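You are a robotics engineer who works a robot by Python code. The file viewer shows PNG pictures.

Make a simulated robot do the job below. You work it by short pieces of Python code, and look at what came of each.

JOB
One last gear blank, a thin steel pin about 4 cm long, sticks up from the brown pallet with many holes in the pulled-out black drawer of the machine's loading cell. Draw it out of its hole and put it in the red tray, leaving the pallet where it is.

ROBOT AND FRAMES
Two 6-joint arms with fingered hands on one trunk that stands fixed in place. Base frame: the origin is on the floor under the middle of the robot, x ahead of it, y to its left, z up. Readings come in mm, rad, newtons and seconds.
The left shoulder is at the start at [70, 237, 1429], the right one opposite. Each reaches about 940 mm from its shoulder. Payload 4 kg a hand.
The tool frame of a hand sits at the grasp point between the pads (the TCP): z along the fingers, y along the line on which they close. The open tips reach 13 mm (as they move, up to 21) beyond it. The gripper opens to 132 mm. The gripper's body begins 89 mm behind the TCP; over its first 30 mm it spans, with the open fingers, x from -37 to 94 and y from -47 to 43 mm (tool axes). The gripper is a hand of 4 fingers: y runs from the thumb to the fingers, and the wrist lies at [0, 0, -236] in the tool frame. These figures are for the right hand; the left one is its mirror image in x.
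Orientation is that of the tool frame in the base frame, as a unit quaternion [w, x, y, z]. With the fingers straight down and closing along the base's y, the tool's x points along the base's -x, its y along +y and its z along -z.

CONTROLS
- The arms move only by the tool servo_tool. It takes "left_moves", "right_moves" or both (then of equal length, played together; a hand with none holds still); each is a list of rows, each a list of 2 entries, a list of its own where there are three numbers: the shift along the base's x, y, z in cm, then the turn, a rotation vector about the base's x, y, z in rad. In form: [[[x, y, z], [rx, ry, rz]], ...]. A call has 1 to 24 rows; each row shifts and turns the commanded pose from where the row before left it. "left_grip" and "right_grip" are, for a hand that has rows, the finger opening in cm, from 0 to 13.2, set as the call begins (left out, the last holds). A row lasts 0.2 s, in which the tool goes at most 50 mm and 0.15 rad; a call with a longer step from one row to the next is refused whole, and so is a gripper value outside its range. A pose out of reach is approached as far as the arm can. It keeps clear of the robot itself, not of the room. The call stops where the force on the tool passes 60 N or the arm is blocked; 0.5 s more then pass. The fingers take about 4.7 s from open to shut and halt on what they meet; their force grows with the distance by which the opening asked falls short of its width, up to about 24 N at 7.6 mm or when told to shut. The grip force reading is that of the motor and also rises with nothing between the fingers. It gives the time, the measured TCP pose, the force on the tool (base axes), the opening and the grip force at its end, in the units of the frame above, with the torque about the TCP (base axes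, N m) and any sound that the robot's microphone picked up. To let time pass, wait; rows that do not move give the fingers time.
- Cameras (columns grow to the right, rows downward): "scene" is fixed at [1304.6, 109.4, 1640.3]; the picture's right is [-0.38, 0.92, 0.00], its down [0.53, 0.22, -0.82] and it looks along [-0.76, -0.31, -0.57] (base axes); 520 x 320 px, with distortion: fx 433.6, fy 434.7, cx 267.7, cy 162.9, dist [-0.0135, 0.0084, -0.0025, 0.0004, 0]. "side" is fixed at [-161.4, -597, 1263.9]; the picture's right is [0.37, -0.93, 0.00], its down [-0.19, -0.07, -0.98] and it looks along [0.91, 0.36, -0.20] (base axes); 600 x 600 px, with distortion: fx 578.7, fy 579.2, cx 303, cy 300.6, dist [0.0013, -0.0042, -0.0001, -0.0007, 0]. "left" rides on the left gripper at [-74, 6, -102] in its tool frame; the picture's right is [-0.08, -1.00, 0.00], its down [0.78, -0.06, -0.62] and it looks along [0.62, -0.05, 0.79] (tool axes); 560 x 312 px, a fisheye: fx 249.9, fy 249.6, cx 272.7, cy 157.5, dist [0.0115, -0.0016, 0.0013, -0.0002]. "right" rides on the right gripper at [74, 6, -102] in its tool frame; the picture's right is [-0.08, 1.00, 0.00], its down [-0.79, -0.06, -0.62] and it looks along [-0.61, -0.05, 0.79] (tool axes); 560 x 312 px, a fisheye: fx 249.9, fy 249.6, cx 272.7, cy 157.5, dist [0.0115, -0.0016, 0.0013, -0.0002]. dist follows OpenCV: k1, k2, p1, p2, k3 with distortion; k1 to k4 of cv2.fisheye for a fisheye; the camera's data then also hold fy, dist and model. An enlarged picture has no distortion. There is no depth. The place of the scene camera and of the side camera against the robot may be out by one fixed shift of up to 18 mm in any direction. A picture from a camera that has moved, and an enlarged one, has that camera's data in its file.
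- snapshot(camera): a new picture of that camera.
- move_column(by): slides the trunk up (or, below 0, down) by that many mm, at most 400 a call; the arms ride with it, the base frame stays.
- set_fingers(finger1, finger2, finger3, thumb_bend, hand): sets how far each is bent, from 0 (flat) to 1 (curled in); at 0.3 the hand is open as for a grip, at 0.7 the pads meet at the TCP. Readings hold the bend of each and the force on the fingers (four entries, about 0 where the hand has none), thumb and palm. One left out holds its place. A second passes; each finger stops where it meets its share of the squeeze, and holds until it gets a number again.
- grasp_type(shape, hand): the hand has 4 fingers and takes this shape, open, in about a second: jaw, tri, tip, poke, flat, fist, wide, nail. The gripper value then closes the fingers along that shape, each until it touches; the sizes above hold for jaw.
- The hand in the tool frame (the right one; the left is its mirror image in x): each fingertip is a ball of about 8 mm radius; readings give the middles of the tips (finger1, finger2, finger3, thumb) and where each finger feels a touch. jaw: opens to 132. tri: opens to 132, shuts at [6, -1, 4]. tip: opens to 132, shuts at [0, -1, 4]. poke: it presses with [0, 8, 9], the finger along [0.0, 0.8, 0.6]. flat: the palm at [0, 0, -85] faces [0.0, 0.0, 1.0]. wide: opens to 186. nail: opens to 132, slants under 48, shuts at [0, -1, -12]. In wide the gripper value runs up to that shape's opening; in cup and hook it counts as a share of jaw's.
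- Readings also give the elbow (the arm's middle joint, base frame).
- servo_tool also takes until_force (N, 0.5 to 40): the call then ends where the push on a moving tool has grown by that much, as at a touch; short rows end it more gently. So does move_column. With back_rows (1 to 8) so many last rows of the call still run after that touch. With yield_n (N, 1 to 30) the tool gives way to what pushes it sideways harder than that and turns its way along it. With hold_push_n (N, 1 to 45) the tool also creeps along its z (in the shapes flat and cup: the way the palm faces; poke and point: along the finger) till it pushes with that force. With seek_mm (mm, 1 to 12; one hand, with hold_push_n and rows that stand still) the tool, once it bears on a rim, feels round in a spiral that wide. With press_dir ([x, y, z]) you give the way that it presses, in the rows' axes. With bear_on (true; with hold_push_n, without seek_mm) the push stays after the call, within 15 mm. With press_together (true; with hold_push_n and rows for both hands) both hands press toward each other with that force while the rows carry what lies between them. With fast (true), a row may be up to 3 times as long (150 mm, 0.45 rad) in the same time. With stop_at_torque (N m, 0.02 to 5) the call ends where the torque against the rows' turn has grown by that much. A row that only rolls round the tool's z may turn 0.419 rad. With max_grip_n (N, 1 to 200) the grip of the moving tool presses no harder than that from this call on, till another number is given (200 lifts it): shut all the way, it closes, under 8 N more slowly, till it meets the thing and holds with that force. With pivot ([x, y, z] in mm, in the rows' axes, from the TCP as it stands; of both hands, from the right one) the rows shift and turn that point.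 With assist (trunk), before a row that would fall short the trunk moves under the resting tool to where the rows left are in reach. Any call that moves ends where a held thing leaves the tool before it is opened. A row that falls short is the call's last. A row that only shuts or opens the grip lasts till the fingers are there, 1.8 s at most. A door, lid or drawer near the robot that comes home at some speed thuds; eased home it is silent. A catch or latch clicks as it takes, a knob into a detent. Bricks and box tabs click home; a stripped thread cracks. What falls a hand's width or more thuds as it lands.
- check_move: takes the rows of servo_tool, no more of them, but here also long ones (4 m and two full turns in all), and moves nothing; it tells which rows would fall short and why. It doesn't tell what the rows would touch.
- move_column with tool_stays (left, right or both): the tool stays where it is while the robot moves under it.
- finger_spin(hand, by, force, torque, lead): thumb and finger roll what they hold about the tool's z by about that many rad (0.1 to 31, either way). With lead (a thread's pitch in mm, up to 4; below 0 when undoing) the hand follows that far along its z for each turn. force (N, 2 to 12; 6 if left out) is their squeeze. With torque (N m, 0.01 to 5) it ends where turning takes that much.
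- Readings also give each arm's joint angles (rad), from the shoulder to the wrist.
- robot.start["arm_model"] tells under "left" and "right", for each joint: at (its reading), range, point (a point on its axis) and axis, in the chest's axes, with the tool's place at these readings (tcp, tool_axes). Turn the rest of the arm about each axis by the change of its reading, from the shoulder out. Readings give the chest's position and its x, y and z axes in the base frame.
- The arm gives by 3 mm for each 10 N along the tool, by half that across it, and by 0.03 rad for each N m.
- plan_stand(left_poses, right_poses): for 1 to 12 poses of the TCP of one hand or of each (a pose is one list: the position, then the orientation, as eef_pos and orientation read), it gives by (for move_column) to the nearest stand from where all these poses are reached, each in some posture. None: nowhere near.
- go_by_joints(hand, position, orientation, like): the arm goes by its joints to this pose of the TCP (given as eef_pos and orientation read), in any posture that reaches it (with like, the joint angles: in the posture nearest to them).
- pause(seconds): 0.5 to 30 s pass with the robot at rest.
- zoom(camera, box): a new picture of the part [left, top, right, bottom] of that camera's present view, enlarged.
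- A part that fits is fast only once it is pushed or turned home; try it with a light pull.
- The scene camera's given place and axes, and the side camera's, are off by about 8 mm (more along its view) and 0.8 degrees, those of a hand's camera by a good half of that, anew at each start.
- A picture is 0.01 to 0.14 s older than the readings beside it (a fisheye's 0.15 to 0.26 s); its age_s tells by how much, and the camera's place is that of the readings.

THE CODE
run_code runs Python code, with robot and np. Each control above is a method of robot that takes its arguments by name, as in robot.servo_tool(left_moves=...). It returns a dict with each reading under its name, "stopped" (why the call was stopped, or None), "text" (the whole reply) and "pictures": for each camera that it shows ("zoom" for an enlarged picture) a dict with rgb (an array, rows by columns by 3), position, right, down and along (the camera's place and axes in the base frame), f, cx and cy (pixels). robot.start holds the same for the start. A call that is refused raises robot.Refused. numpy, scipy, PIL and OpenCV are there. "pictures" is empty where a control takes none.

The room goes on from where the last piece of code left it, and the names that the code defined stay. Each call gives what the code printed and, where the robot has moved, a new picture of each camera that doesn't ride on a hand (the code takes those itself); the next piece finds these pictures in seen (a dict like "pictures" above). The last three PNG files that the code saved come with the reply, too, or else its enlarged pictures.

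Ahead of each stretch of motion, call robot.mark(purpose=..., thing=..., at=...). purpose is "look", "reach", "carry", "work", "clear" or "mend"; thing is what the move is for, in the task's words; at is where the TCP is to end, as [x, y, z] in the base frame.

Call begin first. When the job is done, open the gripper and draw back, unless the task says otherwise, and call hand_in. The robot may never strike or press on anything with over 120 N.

Request:
begin()

```text
The code runs in /workdir/runs/start0.
time_s: 0.0
left_eef_pos: [699.4, 235.9, 1110.7]
left_orientation: [0.0, 0.001, 1.0, 0.001]
left_wrist_force: [1.1, -0.3, 0.0]
left_moment: [0.01, 0.0, -0.01]
left_grip_width: 131.8
left_finger_force: 0.2
left_shape: jaw
left_bend: [0.3, 0.3, 0.3, 0.3]
left_finger forces: [0.1, 0.0, 0.0, 0.0, 0.1, 0.0]
left_fingertips: [[-23.1, 73.8, 5.5], [-0.6, 73.7, 5.5], [22.9, 74.7, 4.5], [0.1, -76.5, 4.1]]
left_joint angles: [0.92, 0.0, 0.0, 1.07, 0.0, -1.99, 1.571]
left_elbow: [376.0, 235.1, 1237.5]
right_eef_pos: [699.0, -237.5, 1110.0]
right_orientation: [0.0, 0.001, 1.0, 0.0]
right_wrist_force: [-0.3, 0.2, -0.2]
right_moment: [0.02, -0.03, 0.01]
right_grip_width: 131.6
right_finger_force: 0.1
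right_shape: jaw
right_bend: [0.3, 0.3, 0.3, 0.3]
right_finger forces: [0.0, 0.1, 0.0, 0.1, 0.0, 0.0]
right_fingertips: [[22.4, 73.3, 4.4], [0.2, 74.2, 5.1], [-23.4, 74.7, 4.3], [-0.2, -75.2, 4.7]]
right_joint angles: [0.92, 0.0, 0.0, 1.072, 0.0, -1.991, -1.571]
right_elbow: [375.2, -238.3, 1236.3]
trunk travel left (down, up): [-912.0, 28.0]
chest position: [1.1, 0.5, 1428.5]
chest axes: [[1.0, 0.0, -0.0004], [0.0, 1.0, 0.0], [0.0004, 0.0, 1.0]]
at 0 s; pictures: scene, side
```

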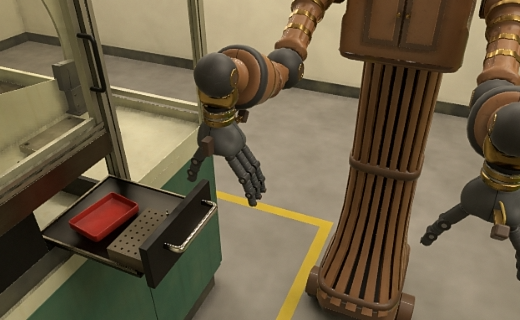

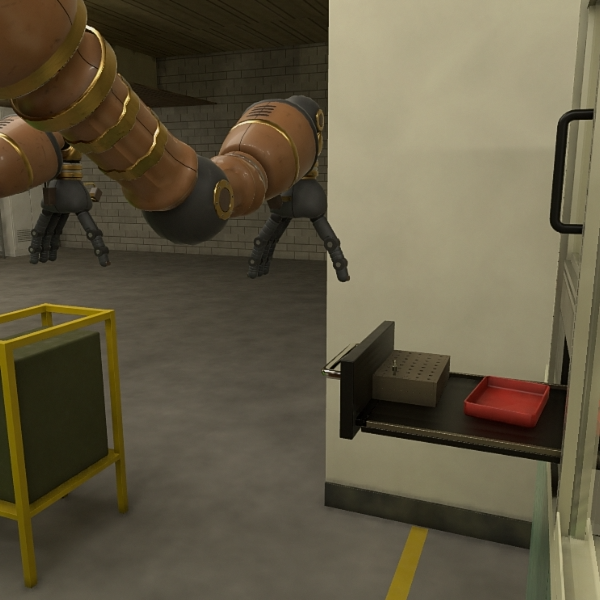

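```python
from PIL import Image
print(robot.start.keys())
print(robot.start['arm_model'])
def sv(p,name):
    Image.fromarray(np.asarray(p['rgb']).astype(np.uint8)).save(name)
z1=robot.zoom(camera='scene',box=[90,180,210,290]); 
z2=robot.zoom(camera='side',box=[350,315,460,425])
a=z1['pictures']['zoom']; b=z2['pictures']['zoom']
for p in (a,b):
    print({k:(v if k!='rgb' else v.shape) for k,v in p.items()})
sv(a,'a.png'); sv(b,'b.png')
r=robot.snapshot(camera='right'); c=r['pictures']['right']; sv(c,'c.png')
print({k:(v if k!='rgb' else v.shape) for k,v in c.items()})
```

```text
dict_keys(['stopped', 'text', 'time_s', 'left_eef_pos', 'left_orientation', 'left_wrist_force', 'left_moment', 'left_grip_width', 'left_finger_force', 'left_shape', 'left_bend', 'left_finger forces', 'left_fingertips', 'left_joint angles', 'left_elbow', 'right_eef_pos', 'right_orientation', 'right_wrist_force', 'right_moment', 'right_grip_width', 'right_finger_force', 'right_shape', 'right_bend', 'right_finger forces', 'right_fingertips', 'right_joint angles', 'right_elbow', 'trunk travel left (down, up)', 'chest position', 'chest axes', 'pictures', 'arm_model'])
{'left': {'at': [0.92014, -0.00017, 0.0, 1.06989, -0.00035, -1.98985, 1.57045], 'range': [[-1.15192, 2.96706], [-0.40143, 2.56563], [0.0, 0.0], [0.03491, 2.51327], [-2.86234, 2.86234], [-2.00713, 2.00713], [-3.00197, 3.00197]], 'point': [[69.4, 163.7, 0.3], [69.4, 236.7, 0.3], [155.0, 236.7, -64.8], [373.6, 236.6, -191.8], [486.2, 236.6, -175.8], [698.3, 236.6, -81.2], [698.3, 236.6, -136.2]], 'axis': [[0.0, -1.0, 0.0], [0.6054, 0.0, 0.7959], [0.0, 0.0, 0.0], [-0.0001, -1.0, 0.0001], [-0.9133, 0.0001, -0.4074], [0.0001, -1.0, -0.0003], [-0.0005, -0.0003, 1.0]], 'slides': [False, False, False, False, False, False, False], 'tcp': [698.4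, 236.7, -317.5], 'tool_axes': [[-1.0, 0.0003, -0.0005], [0.0003, 1.0, 0.0003], [0.0005, 0.0003, -1.0]]}, 'right': {'at': [0.91979, 0.00017, 0.0, 1.07181, 0.00052, -1.9916, -1.5701], 'range': [[-1.15192, 2.96706], [-0.40143, 2.56563], [0.0, 0.0], [0.03491, 2.51327], [-2.86234, 2.86234], [-2.00713, 2.00713], [-3.00197, 3.00197]], 'point': [[69.4, -163.8, 0.3], [69.4, -236.8, 0.3], [155.0, -236.8, -64.8], [373.5, -236.8, -191.9], [486.1, -236.8, -175.8], [698.1, -236.8, -80.8], [698.1, -236.8, -135.8]], 'axis': [[0.0, -1.0, 0.0], [-0.6057, 0.0, -0.7957], [0.0, 0.0, 0.0], [-0.0001, -1.0, 0.0001], [0.9126, -0.0001, 0.4088], [0.0001, -1.0, -0.0004], [0.0003, 0.0004, -1.0]], 'slides': [False, False, False, False, False, False, False], 'tcp': [698.1, -236.8, -317.1], 'tool_axes': [[-1.0, 0.0006, -0.0003], [0.0006, 1.0, 0.0004], [0.0003, 0.0004, -1.0]]}}
{'position': array([1304.6,  109.4, 1640.3]), 'right': array([-0.382 ,  0.9242,  0.    ]), 'down': array([ 0.5261,  0.2175, -0.8221]), 'along': array([-0.7598, -0.314 , -0.5693]), 'f': 1258.7, 'cx': 602.9, 'cy': -49.6, 'age_s': 0.053, 'rgb': (321, 520, 3)}
{'position': array([-161.4, -597. , 1263.9]), 'right': array([ 0.3665, -0.9304,  0.    ]), 'down': array([-0.1864, -0.0734, -0.9797]), 'along': array([ 0.9115,  0.3591, -0.2003]), 'f': 3153.8, 'cx': -256.1, 'cy': -78.2, 'age_s': 0.027, 'rgb': (600, 600, 3)}
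{'position': array([ 626.5, -232.9, 1211.2]), 'right': array([7.890e-02, 9.968e-01, 3.000e-04]), 'down': array([ 0.7859, -0.0625,  0.6151]), 'along': array([ 0.6133, -0.0482, -0.7885]), 'f': 249.9, 'cx': 272.7, 'cy': 157.5, 'fy': 249.6, 'dist': array([ 0.0115, -0.0016,  0.0013, -0.0002]), 'model': 'fisheye', 'age_s': 0.231, 'rgb': (312, 560, 3)}
at 0 s; pictures: a.png, b.png, c.png
```

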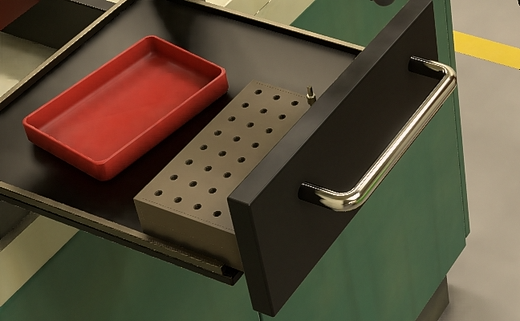

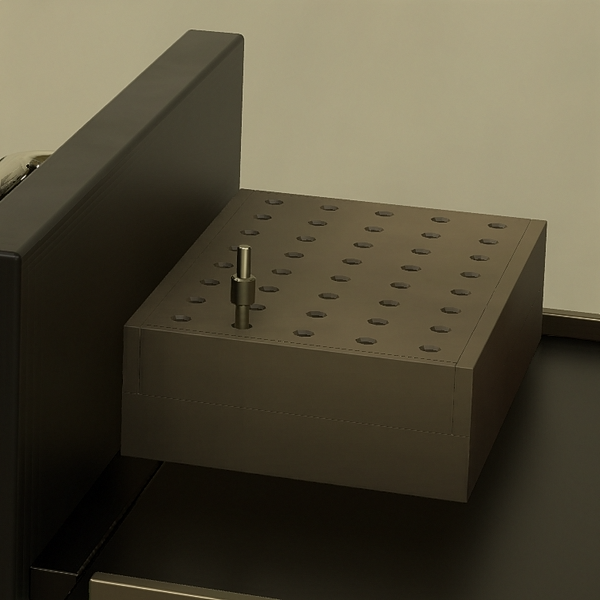

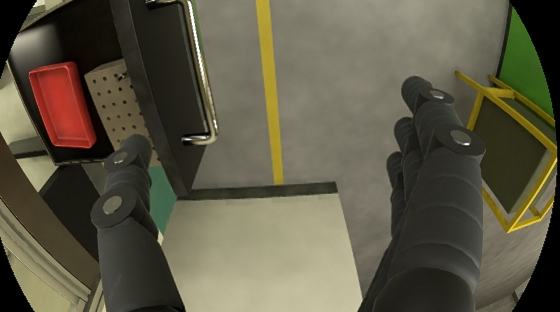

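```python
def Z(cam,box,name=None):
    p=robot.zoom(camera=cam,box=box)['pictures']['zoom']
    print({k:(v if k!='rgb' else v.shape) for k,v in p.items()})
    if name: sv(p,name)
    return p
a2=Z('scene',[125,190,195,233],'a.png')
b2=Z('side',[370,345,420,395],'b.png')
c2=Z('right',[70,40,170,140],'c.png')
```

```text
{'position': array([1304.6,  109.4, 1640.3]), 'right': array([-0.382 ,  0.9242,  0.    ]), 'down': array([ 0.5261,  0.2175, -0.8221]), 'along': array([-0.7598, -0.314 , -0.5693]), 'f': 3205.3, 'cx': 1057.8, 'cy': -199.4, 'age_s': 0.053, 'rgb': (321, 520, 3)}
{'position': array([-161.4, -597. , 1263.9]), 'right': array([ 0.3665, -0.9304,  0.    ]), 'down': array([-0.1864, -0.0734, -0.9797]), 'along': array([ 0.9115,  0.3591, -0.2003]), 'f': 6938.3, 'cx': -803.3, 'cy': -531.9, 'age_s': 0.027, 'rgb': (600, 600, 3)}
{'position': array([ 626.5, -232.9, 1211.2]), 'right': array([7.890e-02, 9.968e-01, 3.000e-04]), 'down': array([ 0.7859, -0.0625,  0.6151]), 'along': array([ 0.6133, -0.0482, -0.7885]), 'f': 775.9, 'cx': 897.9, 'cy': 569.3, 'age_s': 0.231, 'rgb': (560, 560, 3)}
at 0 s; pictures: a.png, b.png, c.png
```

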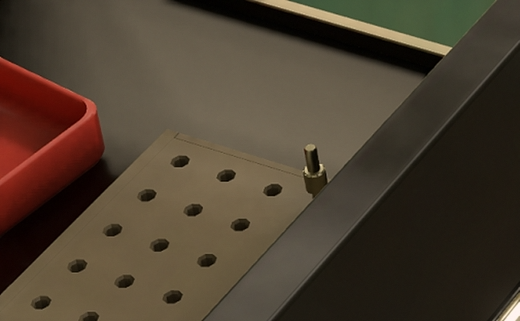

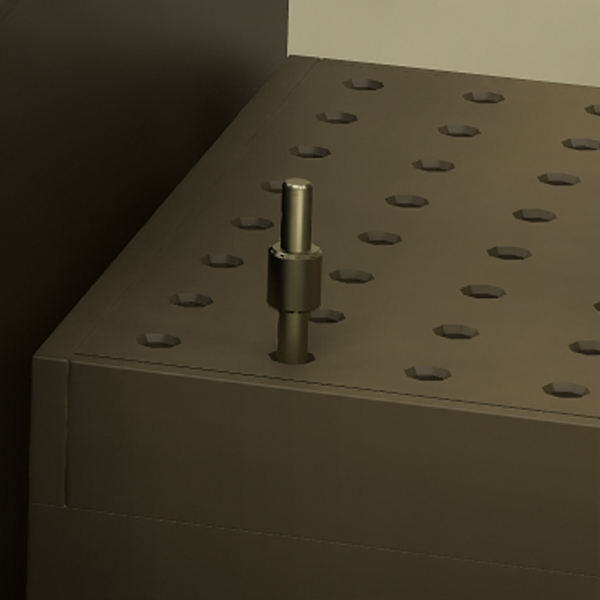

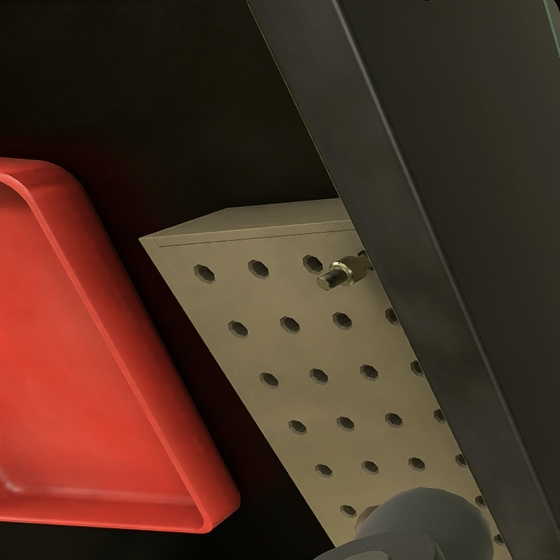

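```python
def ray(p,u,v):
    d=p['right']*(u-p['cx'])/p['f']+p['down']*(v-p['cy'])/p['f']+p['along']
    return np.array(p['position'],float), d/np.linalg.norm(d)
def tri(*obs):
    A=np.zeros((3,3));B=np.zeros(3);R=[]
    for p,u,v in obs:
        o,d=ray(p,u,v);M=np.eye(3)-np.outer(d,d);A+=M;B+=M@o;R.append((o,M))
    x=np.linalg.solve(A,B)
    return x.round(1),[round(float(np.linalg.norm(M@(x-o))),1) for o,M in R]
def onz(p,u,v,z):
    o,d=ray(p,u,v);return (o+d*(z-o[2])/d[2]).round(1)
def proj(p,x):
    d=np.array(x)-p['position'];w=d@p['along']
    return np.array([p['cx']+p['f']*(d@p['right'])/w,p['cy']+p['f']*(d@p['down'])/w])
print('pin top',tri((a2,310,147),(b2,297,182),(c2,324,284)), tri((a2,310,147),(b2,297,182)),tri((b2,297,182),(c2,324,284)))
print('pal near-right corner',tri((a2,167,129),(b,473,368),(c2,139,238)))
print('pal far-right corner',tri((a,134,197),(b,547,221)))
print('pal far-right corner bottom',tri((a,141,231),(b,541,345)))
print('hole near right',tri((a2,180,161),(b,430,348),(c2,204,273)))
print('hole 3',tri((a2,272,190),(b2,427,373),(c2,312,264)))
print('panel top far inner',tri((a,228,196),(b,243,35)))
print('panel top far outer',tri((a,250,204),(b,192,30)))
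s=robot.start['pictures']
print({k:(v if k!='rgb' else v.shape) for k,v in s['side'].items()})
t1=Z('side',[450,350,570,470],'a.png')
t2=Z('scene',[30,150,230,300],'b.png')
t3=Z('right',[10,0,230,220],'c.png')
```

```text
pin top (array([ 689.8, -405. ,  985.8]), [8.8, 11.8, 4.4]) (array([ 695.5, -403.9,  987.7]), [9.8, 9.8]) (array([ 688.6, -408.7,  989.1]), [7.6, 7.6])
pal near-right corner (array([ 677.6, -472.2,  961.9]), [9.3, 12.1, 3.9])
pal far-right corner (array([ 827.3, -473.1,  964.3]), [10.0, 10.0])
pal far-right corner bottom (array([ 826.4, -475.2,  924.7]), [7.8, 7.8])
hole near right (array([ 689.3, -458.6,  962.2]), [9.2, 12.0, 4.0])
hole 3 (array([ 689.8, -422.9,  962.2]), [8.9, 11.6, 4.3])
panel top far inner (array([ 838.4, -370.9, 1014.6]), [9.7, 9.7])
panel top far outer (array([ 839.2, -352.9, 1014.6]), [10.1, 10.1])
{'position': array([-161.4, -597. , 1263.9]), 'right': array([ 0.3665, -0.9304,  0.    ]), 'down': array([-0.1864, -0.0734, -0.9797]), 'along': array([ 0.9115,  0.3591, -0.2003]), 'f': 578.7, 'cx': 303.0, 'cy': 300.6, 'fy': 579.2, 'dist': array([ 0.0013, -0.0042, -0.0001, -0.0007,  0.    ]), 'model': 'radial', 'age_s': 0.027, 'rgb': (600, 600, 3)}
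{'position': array([-161.4, -597. , 1263.9]), 'right': array([ 0.3665, -0.9304,  0.    ]), 'down': array([-0.1864, -0.0734, -0.9797]), 'along': array([ 0.9115,  0.3591, -0.2003]), 'f': 2887.1, 'cx': -733.8, 'cy': -245.9, 'age_s': 0.027, 'rgb': (600, 600, 3)}
{'position': array([1304.6,  109.4, 1640.3]), 'right': array([-0.382 ,  0.9242,  0.    ]), 'down': array([ 0.5261,  0.2175, -0.8221]), 'along': array([-0.7598, -0.314 , -0.5693]), 'f': 922.4, 'cx': 554.5, 'cy': 27.3, 'age_s': 0.053, 'rgb': (321, 520, 3)}
{'position': array([ 626.5, -232.9, 1211.2]), 'right': array([7.890e-02, 9.968e-01, 3.000e-04]), 'down': array([ 0.7859, -0.0625,  0.6151]), 'along': array([ 0.6133, -0.0482, -0.7885]), 'f': 218.3, 'cx': 468.0, 'cy': 468.0, 'age_s': 0.231, 'rgb': (560, 560, 3)}
at 0 s; pictures: a.png, b.png, c.png
```

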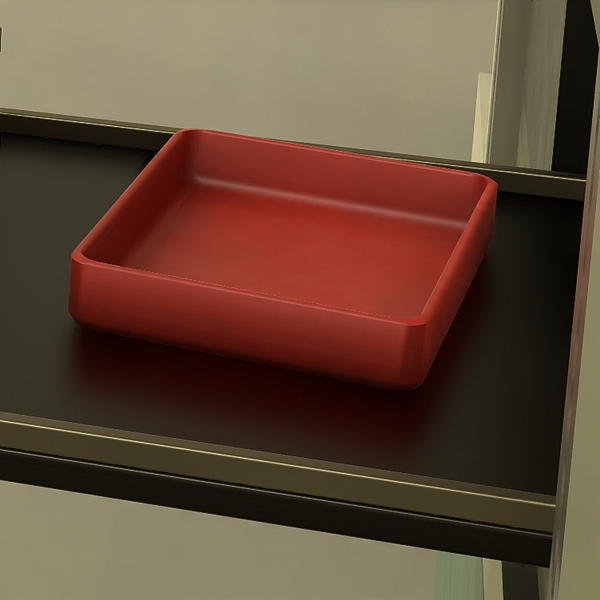

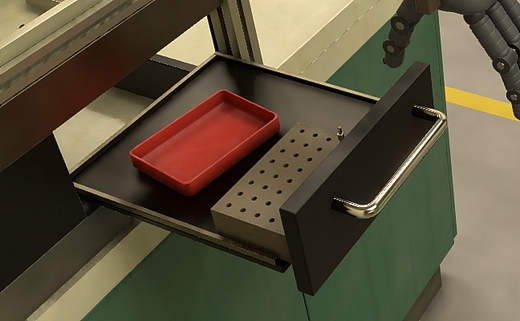

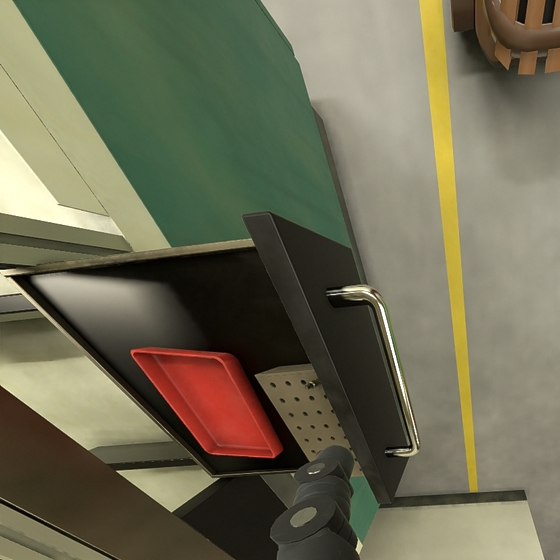

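```python
from scipy.spatial.transform import Rotation as Rot
from PIL import ImageDraw
def Rq(q): return Rot.from_quat([q[1],q[2],q[3],q[0]])
def tips(r,h='right'):
    return np.array(r[h+'_eef_pos'])+Rq(r[h+'_orientation']).apply(np.array(r[h+'_fingertips']))
def ov(p,pts,name,rad=8,sc=1):
    im=Image.fromarray(np.asarray(p['rgb']).astype(np.uint8))
    im=im.resize((im.width*sc,im.height*sc),Image.LANCZOS);d=ImageDraw.Draw(im)
    for x in pts:
        u,v=(proj(p,x)+0.5)*sc-0.5;rr=sc*rad*p['f']/((np.array(x)-p['position'])@p['along'])
        d.ellipse([u-rr,v-rr,u+rr,v+rr],outline=(0,255,255))
        print(np.round(x,1),proj(p,x).round(1),round(rr/sc,1))
    im.save(name)
TR=tips(robot.start);TL=tips(robot.start,'left')
f1=Z('side',[240,180,360,300]);ov(f1,TR,'a.png')
f2=Z('scene',[170,145,280,213]);ov(f2,TR,'b.png',sc=2)
f3=Z('side',[10,170,130,290]);ov(f3,TL,'c.png')
```

```text
{'position': array([-161.4, -597. , 1263.9]), 'right': array([ 0.3665, -0.9304,  0.    ]), 'down': array([-0.1864, -0.0734, -0.9797]), 'along': array([ 0.9115,  0.3591, -0.2003]), 'f': 2892.9, 'cx': 314.7, 'cy': 602.5, 'age_s': 0.027, 'rgb': (600, 600, 3)}
[ 676.7 -164.2 1105.6] [ 24.1 502.4] 24.3
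[ 698.9 -163.3 1104.9] [ 52.2 494.1] 23.8
[ 722.5 -162.8 1105.7] [ 81.8 481.2] 23.3
[ 699.  -312.7 1105.3] [474.9 521. ] 25.2
{'position': array([1304.6,  109.4, 1640.3]), 'right': array([-0.382 ,  0.9242,  0.    ]), 'down': array([ 0.5261,  0.2175, -0.8221]), 'along': array([-0.7598, -0.314 , -0.5693]), 'f': 2046.8, 'cx': 461.9, 'cy': 84.2, 'age_s': 0.053, 'rgb': (321, 520, 3)}
[ 676.7 -164.2 1105.6] [431.3 201.6] 18.9
[ 698.9 -163.3 1104.9] [412.2 233.9] 19.3
[ 722.5 -162.8 1105.7] [389.9 266.4] 19.7
[ 699.  -312.7 1105.3] [ 99.7 151.4] 18.3
{'position': array([-161.4, -597. , 1263.9]), 'right': array([ 0.3665, -0.9304,  0.    ]), 'down': array([-0.1864, -0.0734, -0.9797]), 'along': array([ 0.9115,  0.3591, -0.2003]), 'f': 2896.8, 'cx': 1465.1, 'cy': 652.8, 'age_s': 0.027, 'rgb': (600, 600, 3)}
[ 722.6  309.7 1105.3] [171.2 463.5] 19.9
[ 700.1  309.6 1105.3] [127.1 470.8] 20.3
[ 676.6  310.7 1106.3] [ 77.  475.9] 20.7
[ 699.1  159.4 1106.4] [430.6 488.5] 21.3
at 0 s; pictures: a.png, b.png, c.png
```

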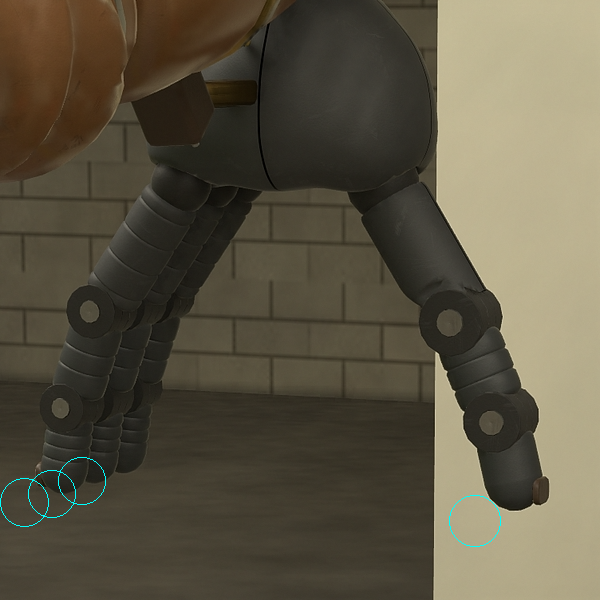

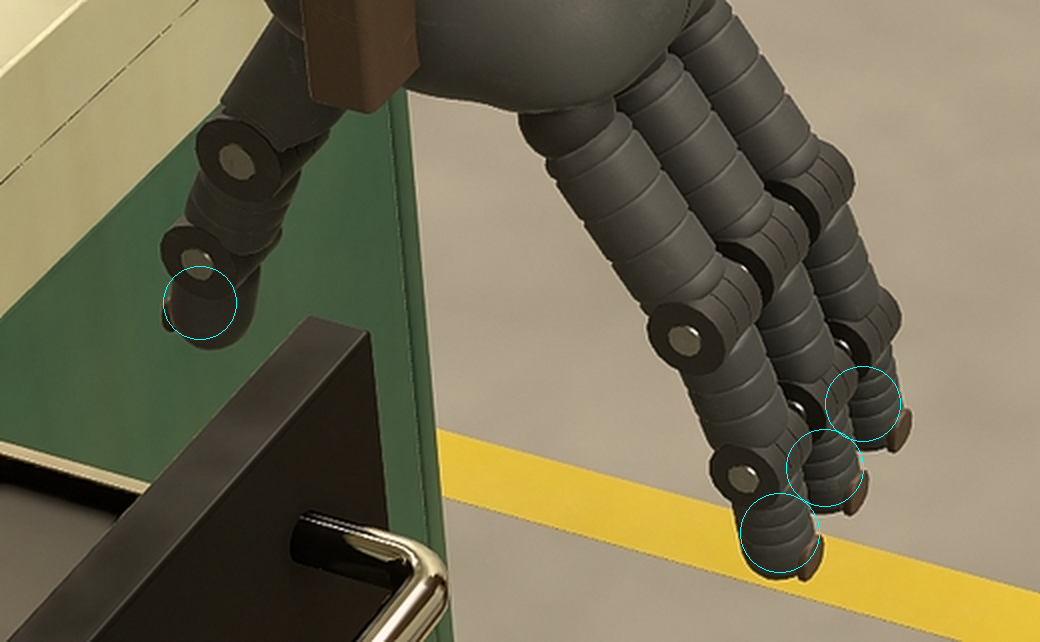

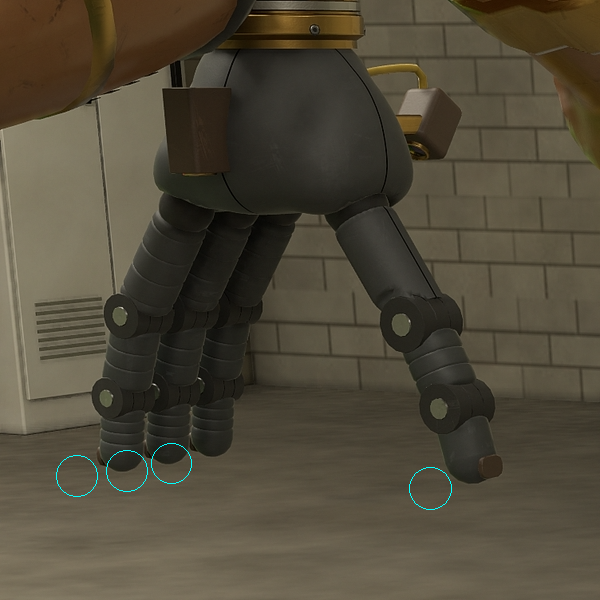

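```python
from scipy.optimize import least_squares
def corr(p,c):
    # c: shift (cam axes) and rotvec (cam axes)
    B=np.array([p['right'],p['down'],p['along']]).T
    B2=B@Rot.from_rotvec(c[3:]).as_matrix()
    q=dict(p);q['position']=p['position']+B@c[:3];q['right'],q['down'],q['along']=B2.T
    return q
known=[('side',f1,TR[0],(63,467)),('side',f1,TR[1],(93,459)),('side',f1,TR[2],(122,450)),('side',f1,TR[3],(511,481)),
('side',f3,TL[0],(212,437)),('side',f3,TL[1],(168,443)),('side',f3,TL[2],(120,450)),('side',f3,TL[3],(469,460)),
('scene',f2,TR[0],(433,205.5)),('scene',f2,TR[1],(412,237)),('scene',f2,TR[2],(389,269)),('scene',f2,TR[3],(106,152))]
ties={'pin top':[('scene',a2,310,147),('side',b2,297,182),('right',c2,324,284)],
'pal NR':[('scene',a2,167,129),('side',b,473,368),('right',c2,139,238)],
'pal FR':[('scene',a,134,197),('side',b,547,221)],
'h1':[('scene',a2,180,161),('side',b,430,348),('right',c2,204,273)],
'h2':[('scene',a2,226,175.5),('side',b2,565,390),('right',c2,258.5,269)],
'h3':[('scene',a2,272,190),('side',b2,427,373),('right',c2,312,264)],
'panel FI':[('scene',a,228,196),('side',b,243,35)],
'panel FO':[('scene',a,250,204),('side',b,192,30),('right',t3,382,505)],
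'panel NI':[('scene',f2,154,158),('side',b,20,257),('right',t3,243,215)],
'panel NO':[('scene',f2,184,166),('right',t3,270,212)],
'tray NL':[('scene',a,225,70),('side',t1,74,257),('right',t3,226,353)],
'tray NR':[('scene',a,151,36),('side',t1,420,323),('right',t3,132,349)],
'tray FR':[('scene',a,24,121),('side',t1,494,178),('right',t3,210,455)],
'tray FL':[('scene',a,101,164),('side',t1,186,129),('right',t3,275,457)],
}
CI={'scene':0,'side':1,'right':2}
def solve():
    names=list(ties)
    x0=np.concatenate([np.zeros(18)]+[tri(*[o[1:] for o in ties[n]])[0] for n in names])
    sig=np.array([10,10,14,.014,.014,.014]*2+[4,4,5,.008,.008,.008])
    def res(x):
        C=x[:18].reshape(3,6);r=list(x[:18]/sig)
        for cam,p,X,uv in known:
            q=corr(p,C[CI[cam]]);dist=(X-q['position'])@q['along']
            r+=list((proj(q,X)-uv)*dist/q['f']/0.8)
        for i,n in enumerate(names):
            X=x[18+3*i:21+3*i]
            for cam,p,u,v in ties[n]:
                q=corr(p,C[CI[cam]]);dist=(X-q['position'])@q['along']
                r+=list((proj(q,X)-(u,v))*dist/q['f']/(2.0 if n.startswith(('tray','panel')) else 0.6))
        return np.array(r)
    s_=least_squares(res,x0,x_scale='jac')
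    C=s_.x[:18].reshape(3,6);P={n:s_.x[18+3*i:21+3*i] for i,n in enumerate(names)}
    print(C.round(4),s_.cost,np.abs(s_.fun).max())
    for n in P: print(n,P[n].round(1))
    return C,P
np.set_printoptions(suppress=True)
C,P=solve()
bq=corr(b,C[1]);b2q=corr(b2,C[1])
zt=P['h3'][2]
print('hole of pin',onz(b2q,292,357,zt),'pal NL',onz(b2q,33,356,zt))
def onx(p,u,v,x):
    o,d=ray(p,u,v);return (o+d*(x-o[0])/d[0]).round(1)
for n,uv in dict(top=(297,182),sh=(295,250),lo=(293,306),base=(292,357)).items(): print(n,onx(b2q,*uv,P['pin top'][0]))
print('pal bottom',onx(bq,467,502,P['pal NR'][0]))
g1=Z('scene',[0,0,260,160],'a.png'); g2=Z('side',[330,60,600,330],'b.png'); g3=Z('right',[370,50,480,200]);ov(corr(g3,C[2]),TR[:3],'c.png')
```

```text
[[  6.8127  -3.4313 -12.2451  -0.0012  -0.0082  -0.0066]
 [ -7.8403  13.8974  -2.9883   0.0019  -0.0052   0.0018]
 [  4.3333   1.703    5.8844   0.0093   0.0008  -0.0103]] 26.764072812526503 2.6620205144613625
pin top [ 691.1 -401.8  979.2]
pal NR [ 679.6 -469.7  955.1]
pal FR [ 828.  -469.8  955.6]
h1 [ 691.2 -455.9  955.3]
h2 [ 691.2 -437.9  955.2]
h3 [ 691.  -420.1  955.2]
panel FI [ 836.3 -367.4 1006.1]
panel FO [ 835.2 -352.7 1007.7]
panel NI [ 579.6 -367.6 1004.5]
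panel NO [ 579.3 -349.6 1004.1]
tray NL [ 662.  -512.5  934.8]
tray NR [ 648.1 -607.9  935.6]
tray FR [ 784.4 -628.1  937.3]
tray FL [ 797.2 -534.5  936.8]
hole of pin [ 691.4 -401.9  955.2] pal NL [ 679.4 -370.2  955.2]
top [ 691.1 -402.   979.3]
sh [ 691.1 -402.   970. ]
lo [ 691.1 -401.9  962.3]
base [ 691.1 -402.   955.3]
pal bottom [ 679.6 -469.8  915.6]
{'position': array([1304.6,  109.4, 1640.3]), 'right': array([-0.382 ,  0.9242,  0.    ]), 'down': array([ 0.5261,  0.2175, -0.8221]), 'along': array([-0.7598, -0.314 , -0.5693]), 'f': 862.9, 'cx': 535.2, 'cy': 324.5, 'age_s': 0.053, 'rgb': (321, 520, 3)}
{'position': array([-161.4, -597. , 1263.9]), 'right': array([ 0.3665, -0.9304,  0.    ]), 'down': array([-0.1864, -0.0734, -0.9797]), 'along': array([ 0.9115,  0.3591, -0.2003]), 'f': 1284.1, 'cx': -60.1, 'cy': 534.2, 'age_s': 0.027, 'rgb': (600, 600, 3)}
{'position': array([ 626.5, -232.9, 1211.2]), 'right': array([0.0789, 0.9968, 0.0003]), 'down': array([ 0.7859, -0.0625,  0.6151]), 'along': array([ 0.6133, -0.0482, -0.7885]), 'f': 668.9, 'cx': -252.6, 'cy': 409.8, 'age_s': 0.231, 'rgb': (560, 560, 3)}
[ 676.7 -164.2 1105.6] [181.9 220.5] 50.9
[ 698.9 -163.3 1104.9] [144.6 338.7] 44.9
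[ 722.5 -162.8 1105.7] [114.4 442.5] 40.3
at 0 s; pictures: a.png, b.png, c.png
```

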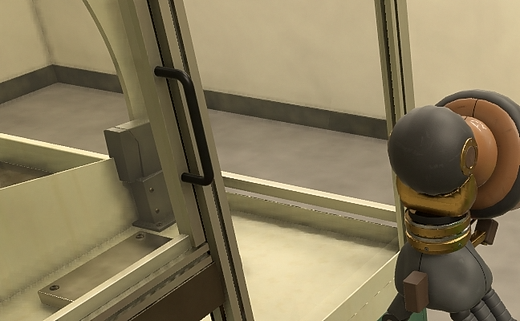

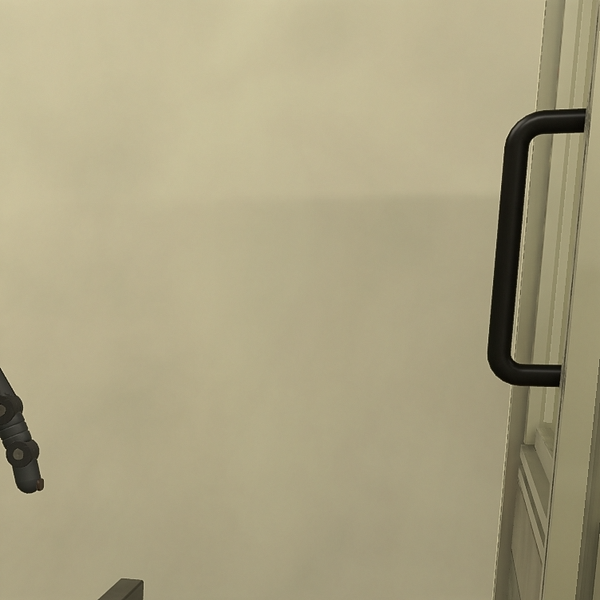

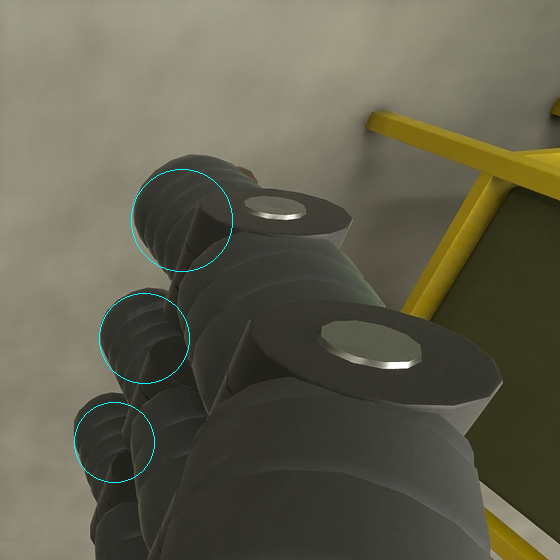

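```python
g1q=corr(g1,C[0]);g2q=corr(g2,C[1])
print('handle top bend',tri((g1q,184,77),(g2q,522,128)),'bottom bend',tri((g1q,208,178),(g2q,504,368)),'root',tri((g1q,185,177),(g2q,565,376)))
t2q=corr(t2,C[0]);t3q=corr(t3,C[2]);t1q=corr(t1,C[1])
print('drawer back near',tri((t2q,217,53),(t3q,2,272)),'far',tri((t2q,70,178),(t3q,213,476)))
print('tray mid',np.mean([P[k] for k in P if k.startswith('tray')],0))
R0=Rq([0,0,1,0])
def quat(R):
    q=R.as_quat();return [q[3],q[0],q[1],q[2]]
def yawR(deg): return Rot.from_euler('z',deg,degrees=True)*R0
cur=robot.start
p0=np.array(cur['right_eef_pos'])
for yaw in (-90,-110):
    rows=[[list((np.array([691,-402,1040])-p0)/10),[0,0,np.radians(yaw)]],[[0,0,-6.8],[0,0,0]],[[0,0,4],[0,0,0]],[[3,-15.8,0],[0,0,0]],[[0,0,-6],[0,0,0]],[[0,2,12],[0,0,0]]]
    print(robot.check_move(right_moves=rows)['text'])
```

```text
handle top bend (array([ 588. , -615.1, 1325.5]), [1.1, 1.1]) bottom bend (array([ 586.1, -616.2, 1201.5]), [1.0, 1.0]) root (array([ 591.2, -647. , 1198.5]), [1.9, 1.9])
drawer back near (array([ 578.2, -678.5,  925.7]), [1.2, 1.2]) far (array([ 833. , -669.4,  928.4]), [1.2, 1.2])
tray mid [ 722.93160923 -570.77208612  936.13014161]
right hand would fall short: row 4, 5, 6 (row 4: the arm is stretched; short by 83.0 mm and 0.0 rad; no clear posture reaches the last pose from here; it does with the tool turned by [0.0, -0.524, 0.0] rad about the base axes; with assist the robot looks for a place from which the rows are in reach)
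right fingertips at the last pose, as now bent (base frame): [[795.0, -516.0, 1069.0], [795.0, -539.0, 1069.0], [795.0, -562.0, 1069.0], [646.0, -539.0, 1070.0]]
right hand would fall short: row 4, 5, 6 (row 4: the arm is stretched; short by 80.0 mm and 0.0 rad; no clear posture reaches the last pose from here; it does with the tool turned by [-0.175, -0.489, 0.0] rad about the base axes; with assist the robot looks for a place from which the rows are in reach)
right fingertips at the last pose, as now bent (base frame): [[798.0, -543.0, 1069.0], [790.0, -565.0, 1069.0], [782.0, -586.0, 1069.0], [650.0, -514.0, 1070.0]]
at 0 s; pictures: scene, side
```

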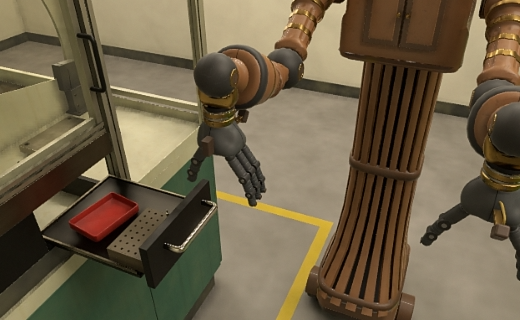

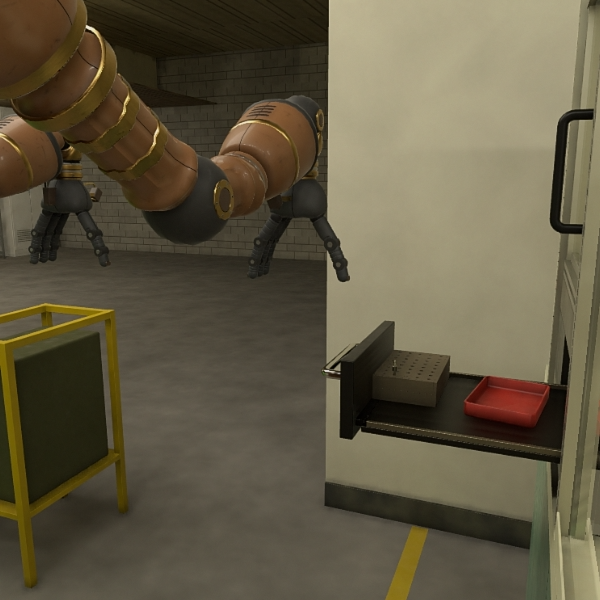

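```python
AM=robot.start['arm_model']['right'];CH=np.array(robot.start['chest position'])
def fk(q):
    R=np.eye(3);t=np.zeros(3);pts=[]
    for i in range(7):
        ax=np.array(AM['axis'][i]);pt=np.array(AM['point'][i]);pts.append(R@pt+t+CH)
        Ri=Rot.from_rotvec(ax*(q[i]-AM['at'][i])).as_matrix()
        t=t+R@(pt-Ri@pt);R=R@Ri
    return R@np.array(AM['tcp'])+t+CH,Rot.from_matrix(R@np.array(AM['tool_axes']).T),pts
def ik(p,R,q0):
    def f(q):
        pp,RR,_=fk(q);return np.r_[pp-p,300*(RR*R.inv()).as_rotvec(),q[2]]
    s_=least_squares(f,q0);return s_.x,s_.cost
def sm(t): t=np.clip(t,0,1);return t*t*(3-2*t)
def torows(path,p,R):
    rows=[]
    for pp,RR in path:
        rows.append([[float(v) for v in (pp-p)/10],[float(v) for v in (RR*R.inv()).as_rotvec()]]);p,R=pp,RR
    return rows
Rs=Rq(cur['right_orientation']);Rg=yawR(-100)
hover=np.array([691.1,-401.9,1005.])
N=24;path1=[]
rv=(Rg*Rs.inv()).as_rotvec()
for i in range(1,N+1):
    h=sm(i/19);v=0.5*sm(i/21)+0.5*sm((i-14)/10)
    path1.append((np.r_[p0[:2]+(hover-p0)[:2]*h,p0[2]+(hover-p0)[2]*v],Rot.from_rotvec(rv*sm(i/18))*Rs))
rows1=torows(path1,p0,Rs)
q=np.array(AM['at'])
for (pp,RR),r in zip(path1,rows1):
    q,c_=ik(pp,RR,q);print(pp.round(0),round(np.linalg.norm(r[1]),3),q.round(2),round(c_,2),'f1 ext',(pp+RR.apply([23,100,-15])).round(0))
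print(robot.check_move(right_moves=rows1)['text'])
for pp,RR in [([691,-402,972],Rg),([691,-402,1000],Rg)]+[([712,-563,940],Rot.from_rotvec(t)*Rg) for t in ([-.35,-.35,0],[-.5,-.3,0],[-.6,-.2,0],[-.7,-.15,0])]:
    q,c_=ik(np.array(pp),RR,q);pts=fk(q)[2];print(pp,q.round(2),round(c_,2),'elbow',pts[3].round(0),'wrist',pts[5].round(0),'ext',(np.array(pp)+RR.apply([[23,100,-15],[-23,100,-15]])).round(0).tolist())
```

```text
[ 699. -239. 1110.] 0.016 [ 0.92  0.    0.    1.07  0.   -1.99 -1.56] 0.0 f1 ext [ 678. -138. 1125.]
[ 699. -243. 1109.] 0.044 [ 0.92  0.01  0.    1.07  0.01 -1.99 -1.51] 0.0 f1 ext [ 682. -141. 1124.]
[ 698. -249. 1107.] 0.069 [ 0.91  0.02  0.    1.07  0.01 -1.98 -1.45] 0.0 f1 ext [ 689. -146. 1122.]
[ 698. -256. 1105.] 0.091 [ 0.91  0.04 -0.    1.07  0.02 -1.98 -1.37] 0.0 f1 ext [ 698. -154. 1120.]
[ 698. -266. 1102.] 0.109 [ 0.91  0.05 -0.    1.07  0.04 -1.98 -1.27] 0.0 f1 ext [ 708. -164. 1117.]
[ 697. -276. 1100.] 0.123 [ 0.9   0.07  0.    1.07  0.05 -1.97 -1.15] 0.0 f1 ext [ 720. -176. 1115.]
[ 697. -288. 1096.] 0.134 [ 0.9   0.09  0.    1.06  0.06 -1.96 -1.03] 0.0 f1 ext [ 733. -192. 1111.]
[ 696. -300. 1093.] 0.141 [ 0.9   0.12 -0.    1.05  0.08 -1.95 -0.9 ] 0.0 f1 ext [ 745. -210. 1108.]
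[ 695. -313. 1089.] 0.145 [ 0.89  0.14 -0.    1.04  0.09 -1.94 -0.77] 0.0 f1 ext [ 757. -231. 1104.]
[ 695. -326. 1086.] 0.145 [ 0.89  0.16 -0.    1.03  0.11 -1.93 -0.64] 0.0 f1 ext [ 768. -254. 1101.]
[ 694. -339. 1082.] 0.141 [ 0.89  0.18  0.    1.02  0.12 -1.92 -0.51] 0.0 f1 ext [ 777. -278. 1097.]
[ 694. -351. 1078.] 0.134 [ 0.89  0.2   0.    1.    0.14 -1.9  -0.39] 0.0 f1 ext [ 783. -302. 1093.]
[ 693. -363. 1075.] 0.123 [ 0.89  0.22  0.    0.99  0.15 -1.89 -0.28] 0.0 f1 ext [ 788. -325. 1090.]
[ 692. -374. 1071.] 0.109 [ 0.89  0.24  0.    0.97  0.16 -1.87 -0.19] 0.0 f1 ext [ 791. -346. 1086.]
[ 692. -383. 1066.] 0.091 [ 0.89  0.26  0.    0.95  0.17 -1.86 -0.11] 0.0 f1 ext [ 793. -365. 1081.]
[ 692. -391. 1060.] 0.069 [ 0.89  0.27 -0.    0.93  0.17 -1.84 -0.05] 0.0 f1 ext [ 794. -379. 1075.]
[ 691. -397. 1051.] 0.044 [ 0.89  0.27  0.    0.91  0.18 -1.81 -0.01] 0.0 f1 ext [ 794. -390. 1066.]
[ 691. -401. 1042.] 0.016 [ 0.89  0.28 -0.    0.88  0.18 -1.79 -0.  ] 0.0 f1 ext [ 794. -395. 1057.]
[ 691. -402. 1033.] 0.0 [ 0.88  0.28 -0.    0.86  0.18 -1.76 -0.01] 0.0 f1 ext [ 794. -397. 1048.]
[ 691. -402. 1024.] 0.0 [ 0.88  0.28 -0.    0.84  0.18 -1.74 -0.01] 0.0 f1 ext [ 794. -397. 1039.]
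[ 691. -402. 1016.] 0.0 [ 0.88  0.27  0.    0.83  0.18 -1.72 -0.01] 0.0 f1 ext [ 794. -397. 1031.]
[ 691. -402. 1010.] 0.0 [ 0.87  0.27  0.    0.81  0.17 -1.71 -0.01] 0.0 f1 ext [ 794. -397. 1025.]
[ 691. -402. 1006.] 0.0 [ 0.87  0.27 -0.    0.8   0.17 -1.69 -0.01] 0.0 f1 ext [ 794. -397. 1021.]
[ 691. -402. 1005.] 0.0 [ 0.87  0.27 -0.    0.8   0.17 -1.69 -0.01] 0.0 f1 ext [ 794. -397. 1020.]
every row is in reach
right fingertips at the last pose, as now bent (base frame): [[767.0, -391.0, 1002.0], [763.0, -414.0, 1002.0], [759.0, -437.0, 1002.0], [617.0, -388.0, 1003.0]]
[691, -402, 972] [ 0.88  0.26  0.    0.7   0.17 -1.59 -0.03] 0.0 elbow [ 357. -329. 1232.] wrist [ 691. -402. 1208.] ext [[793.0, -397.0, 987.0], [785.0, -442.0, 987.0]]
[691, -402, 1000] [ 0.87  0.27  0.    0.79  0.17 -1.68 -0.02] 0.0 elbow [ 355. -332. 1231.] wrist [ 691. -402. 1236.] ext [[793.0, -397.0, 1015.0], [785.0, -442.0, 1015.0]]
[712, -563, 940] [ 0.72  0.4  -0.    0.74  0.04 -1.07 -0.05] 0.0 elbow [ 311. -377. 1201.] wrist [ 633. -484. 1148.] ext [[804.0, -547.0, 986.0], [793.0, -590.0, 998.0]]
[712, -563, 940] [ 0.74  0.34 -0.    0.7  -0.2  -1.07  0.05] 0.0 elbow [ 322. -357. 1201.] wrist [ 645. -451. 1137.] ext [[806.0, -544.0, 979.0], [795.0, -584.0, 998.0]]
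[712, -563, 940] [ 0.87  0.29  0.    0.47 -0.41 -1.06  0.13] 0.0 elbow [ 353. -339. 1231.] wrist [ 668. -431. 1131.] ext [[810.0, -544.0, 968.0], [800.0, -582.0, 992.0]]
[712, -563, 940] [ 1.01  0.25  0.    0.18 -0.63 -0.98  0.28] 2.98 elbow [ 381. -326. 1270.] wrist [ 677. -411. 1119.] ext [[812.0, -544.0, 962.0], [801.0, -579.0, 990.0]]
at 0 s; pictures: scene, side
```

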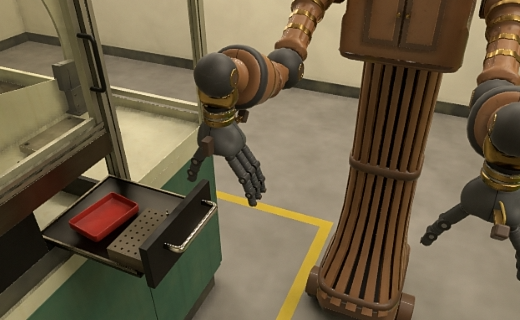

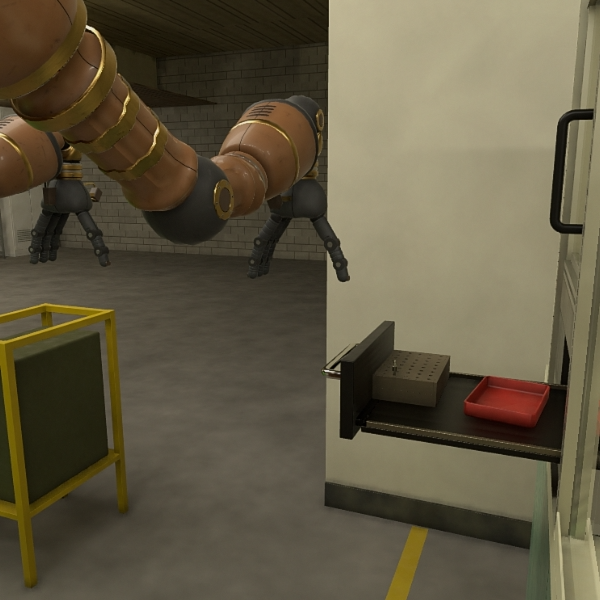

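```python
def show(r):
    print('stopped',r['stopped']);print('\n'.join(l for l in r['text'].split('\n') if not l.startswith(('left','chest axes'))))
robot.mark(purpose='reach',thing='gear blank (steel pin)',at=[691,-402,972])
cur=robot.grasp_type(shape='tip',hand='right');show(cur)
f4=Z('side',[215,170,365,320],'a.png')
```

```text
stopped None
time_s: 0.9
right_eef_pos: [699.0, -237.6, 1110.0]
right_orientation: [0.0, 0.001, 1.0, 0.0]
right_wrist_force: [0.0, 0.2, 0.1]
right_moment: [0.0, 0.03, -0.01]
right_grip_width: 131.7
right_finger_force: 0.1
right_shape: tip
right_bend: [0.02, 0.3, 0.02, 0.25]
right_finger forces: [0.0, 0.0, 0.0, 0.0, 0.1, 0.0]
right_fingertips: [[23.0, 101.0, -11.4], [0.2, 74.2, 5.1], [-23.1, 100.9, -10.7], [-0.7, -75.9, 5.2]]
right_joint angles: [0.92, 0.0, 0.0, 1.072, 0.0, -1.991, -1.571]
right_elbow: [375.2, -238.3, 1236.3]
trunk travel left (down, up): [-912.0, 28.0]
chest position: [1.1, 0.5, 1428.5]
{'position': array([-161.4, -597. , 1263.9]), 'right': array([ 0.3665, -0.9304,  0.    ]), 'down': array([-0.1864, -0.0734, -0.9797]), 'along': array([ 0.9115,  0.3591, -0.2003]), 'f': 2314.0, 'cx': 351.7, 'cy': 522.1, 'age_s': 0.028, 'rgb': (600, 600, 3)}
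at 1 s; pictures: scene, side, a.png
```

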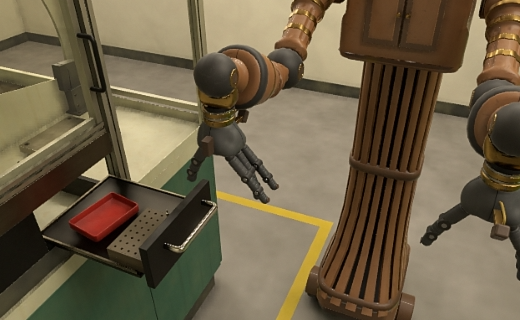

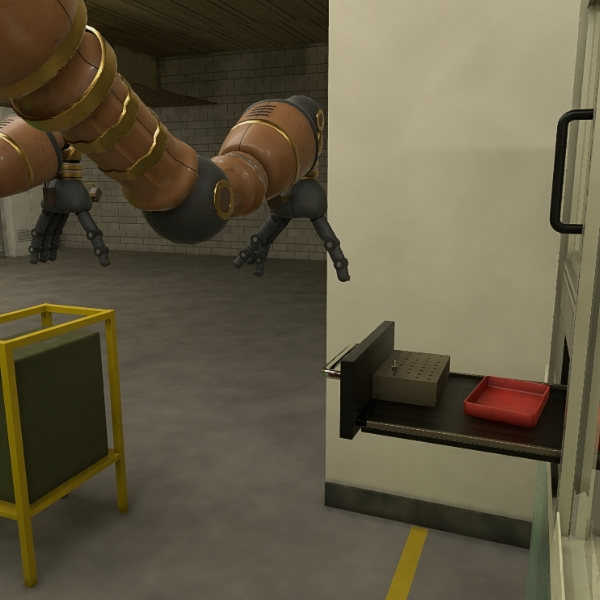

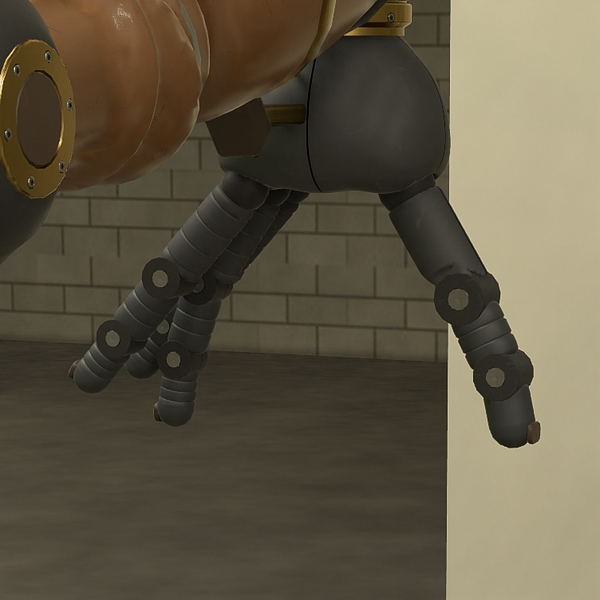

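```python
cur=robot.servo_tool(right_moves=rows1,right_grip=2.0);show(cur)
print(tips(cur).round(1))
h1=robot.snapshot(camera='right')['pictures']['right'];sv(h1,'a.png')
h1z=Z('right',[210,110,340,240],'b.png')
s1=Z('side',[350,300,440,390],'c.png')
```

```text
stopped None
time_s: 6.6
right_eef_pos: [690.6, -401.7, 1007.5]
right_orientation: [0.001, 0.765, 0.644, 0.001]
right_wrist_force: [0.2, -0.1, -0.9]
right_moment: [0.02, 0.02, 0.05]
right_grip_width: 18.9
right_finger_force: 0.1
right_shape: tip
right_bend: [0.01, 0.64, 0.04, 0.64]
right_finger forces: [0.0, 0.0, 0.1, 0.0, 0.1, 0.0]
right_fingertips: [[23.9, 101.8, -10.4], [0.3, 16.3, 5.0], [-23.3, 99.2, -9.2], [0.1, -18.6, 3.9]]
right_joint angles: [0.869, 0.271, 0.0, 0.815, 0.176, -1.698, -0.014]
right_elbow: [356.1, -333.6, 1229.6]
right joints allow a turn about the tool's z of: [2.967, -2.967]
trunk travel left (down, up): [-912.0, 28.0]
chest position: [1.1, 0.4, 1428.5]
[[ 795.  -395.5 1018.2]
 [ 706.7 -404.2 1002.5]
 [ 784.3 -441.6 1017. ]
 [ 672.3 -398.4 1003.5]]
{'position': array([ 708.9, -330.3, 1108.3]), 'right': array([ 0.9693, -0.2459,  0.003 ]), 'down': array([-0.1956, -0.7635,  0.6153]), 'along': array([-0.149 , -0.5971, -0.7883]), 'f': 1014.3, 'cx': 269.7, 'cy': 201.7, 'age_s': 0.243, 'rgb': (560, 560, 3)}
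{'position': array([-161.4, -597. , 1263.9]), 'right': array([ 0.3665, -0.9304,  0.    ]), 'down': array([-0.1864, -0.0734, -0.9797]), 'along': array([ 0.9115,  0.3591, -0.2003]), 'f': 3854.6, 'cx': -313.0, 'cy': 4.2, 'age_s': 0.039, 'rgb': (600, 600, 3)}
at 7 s; pictures: scene, side, a.png, b.png, c.png
```

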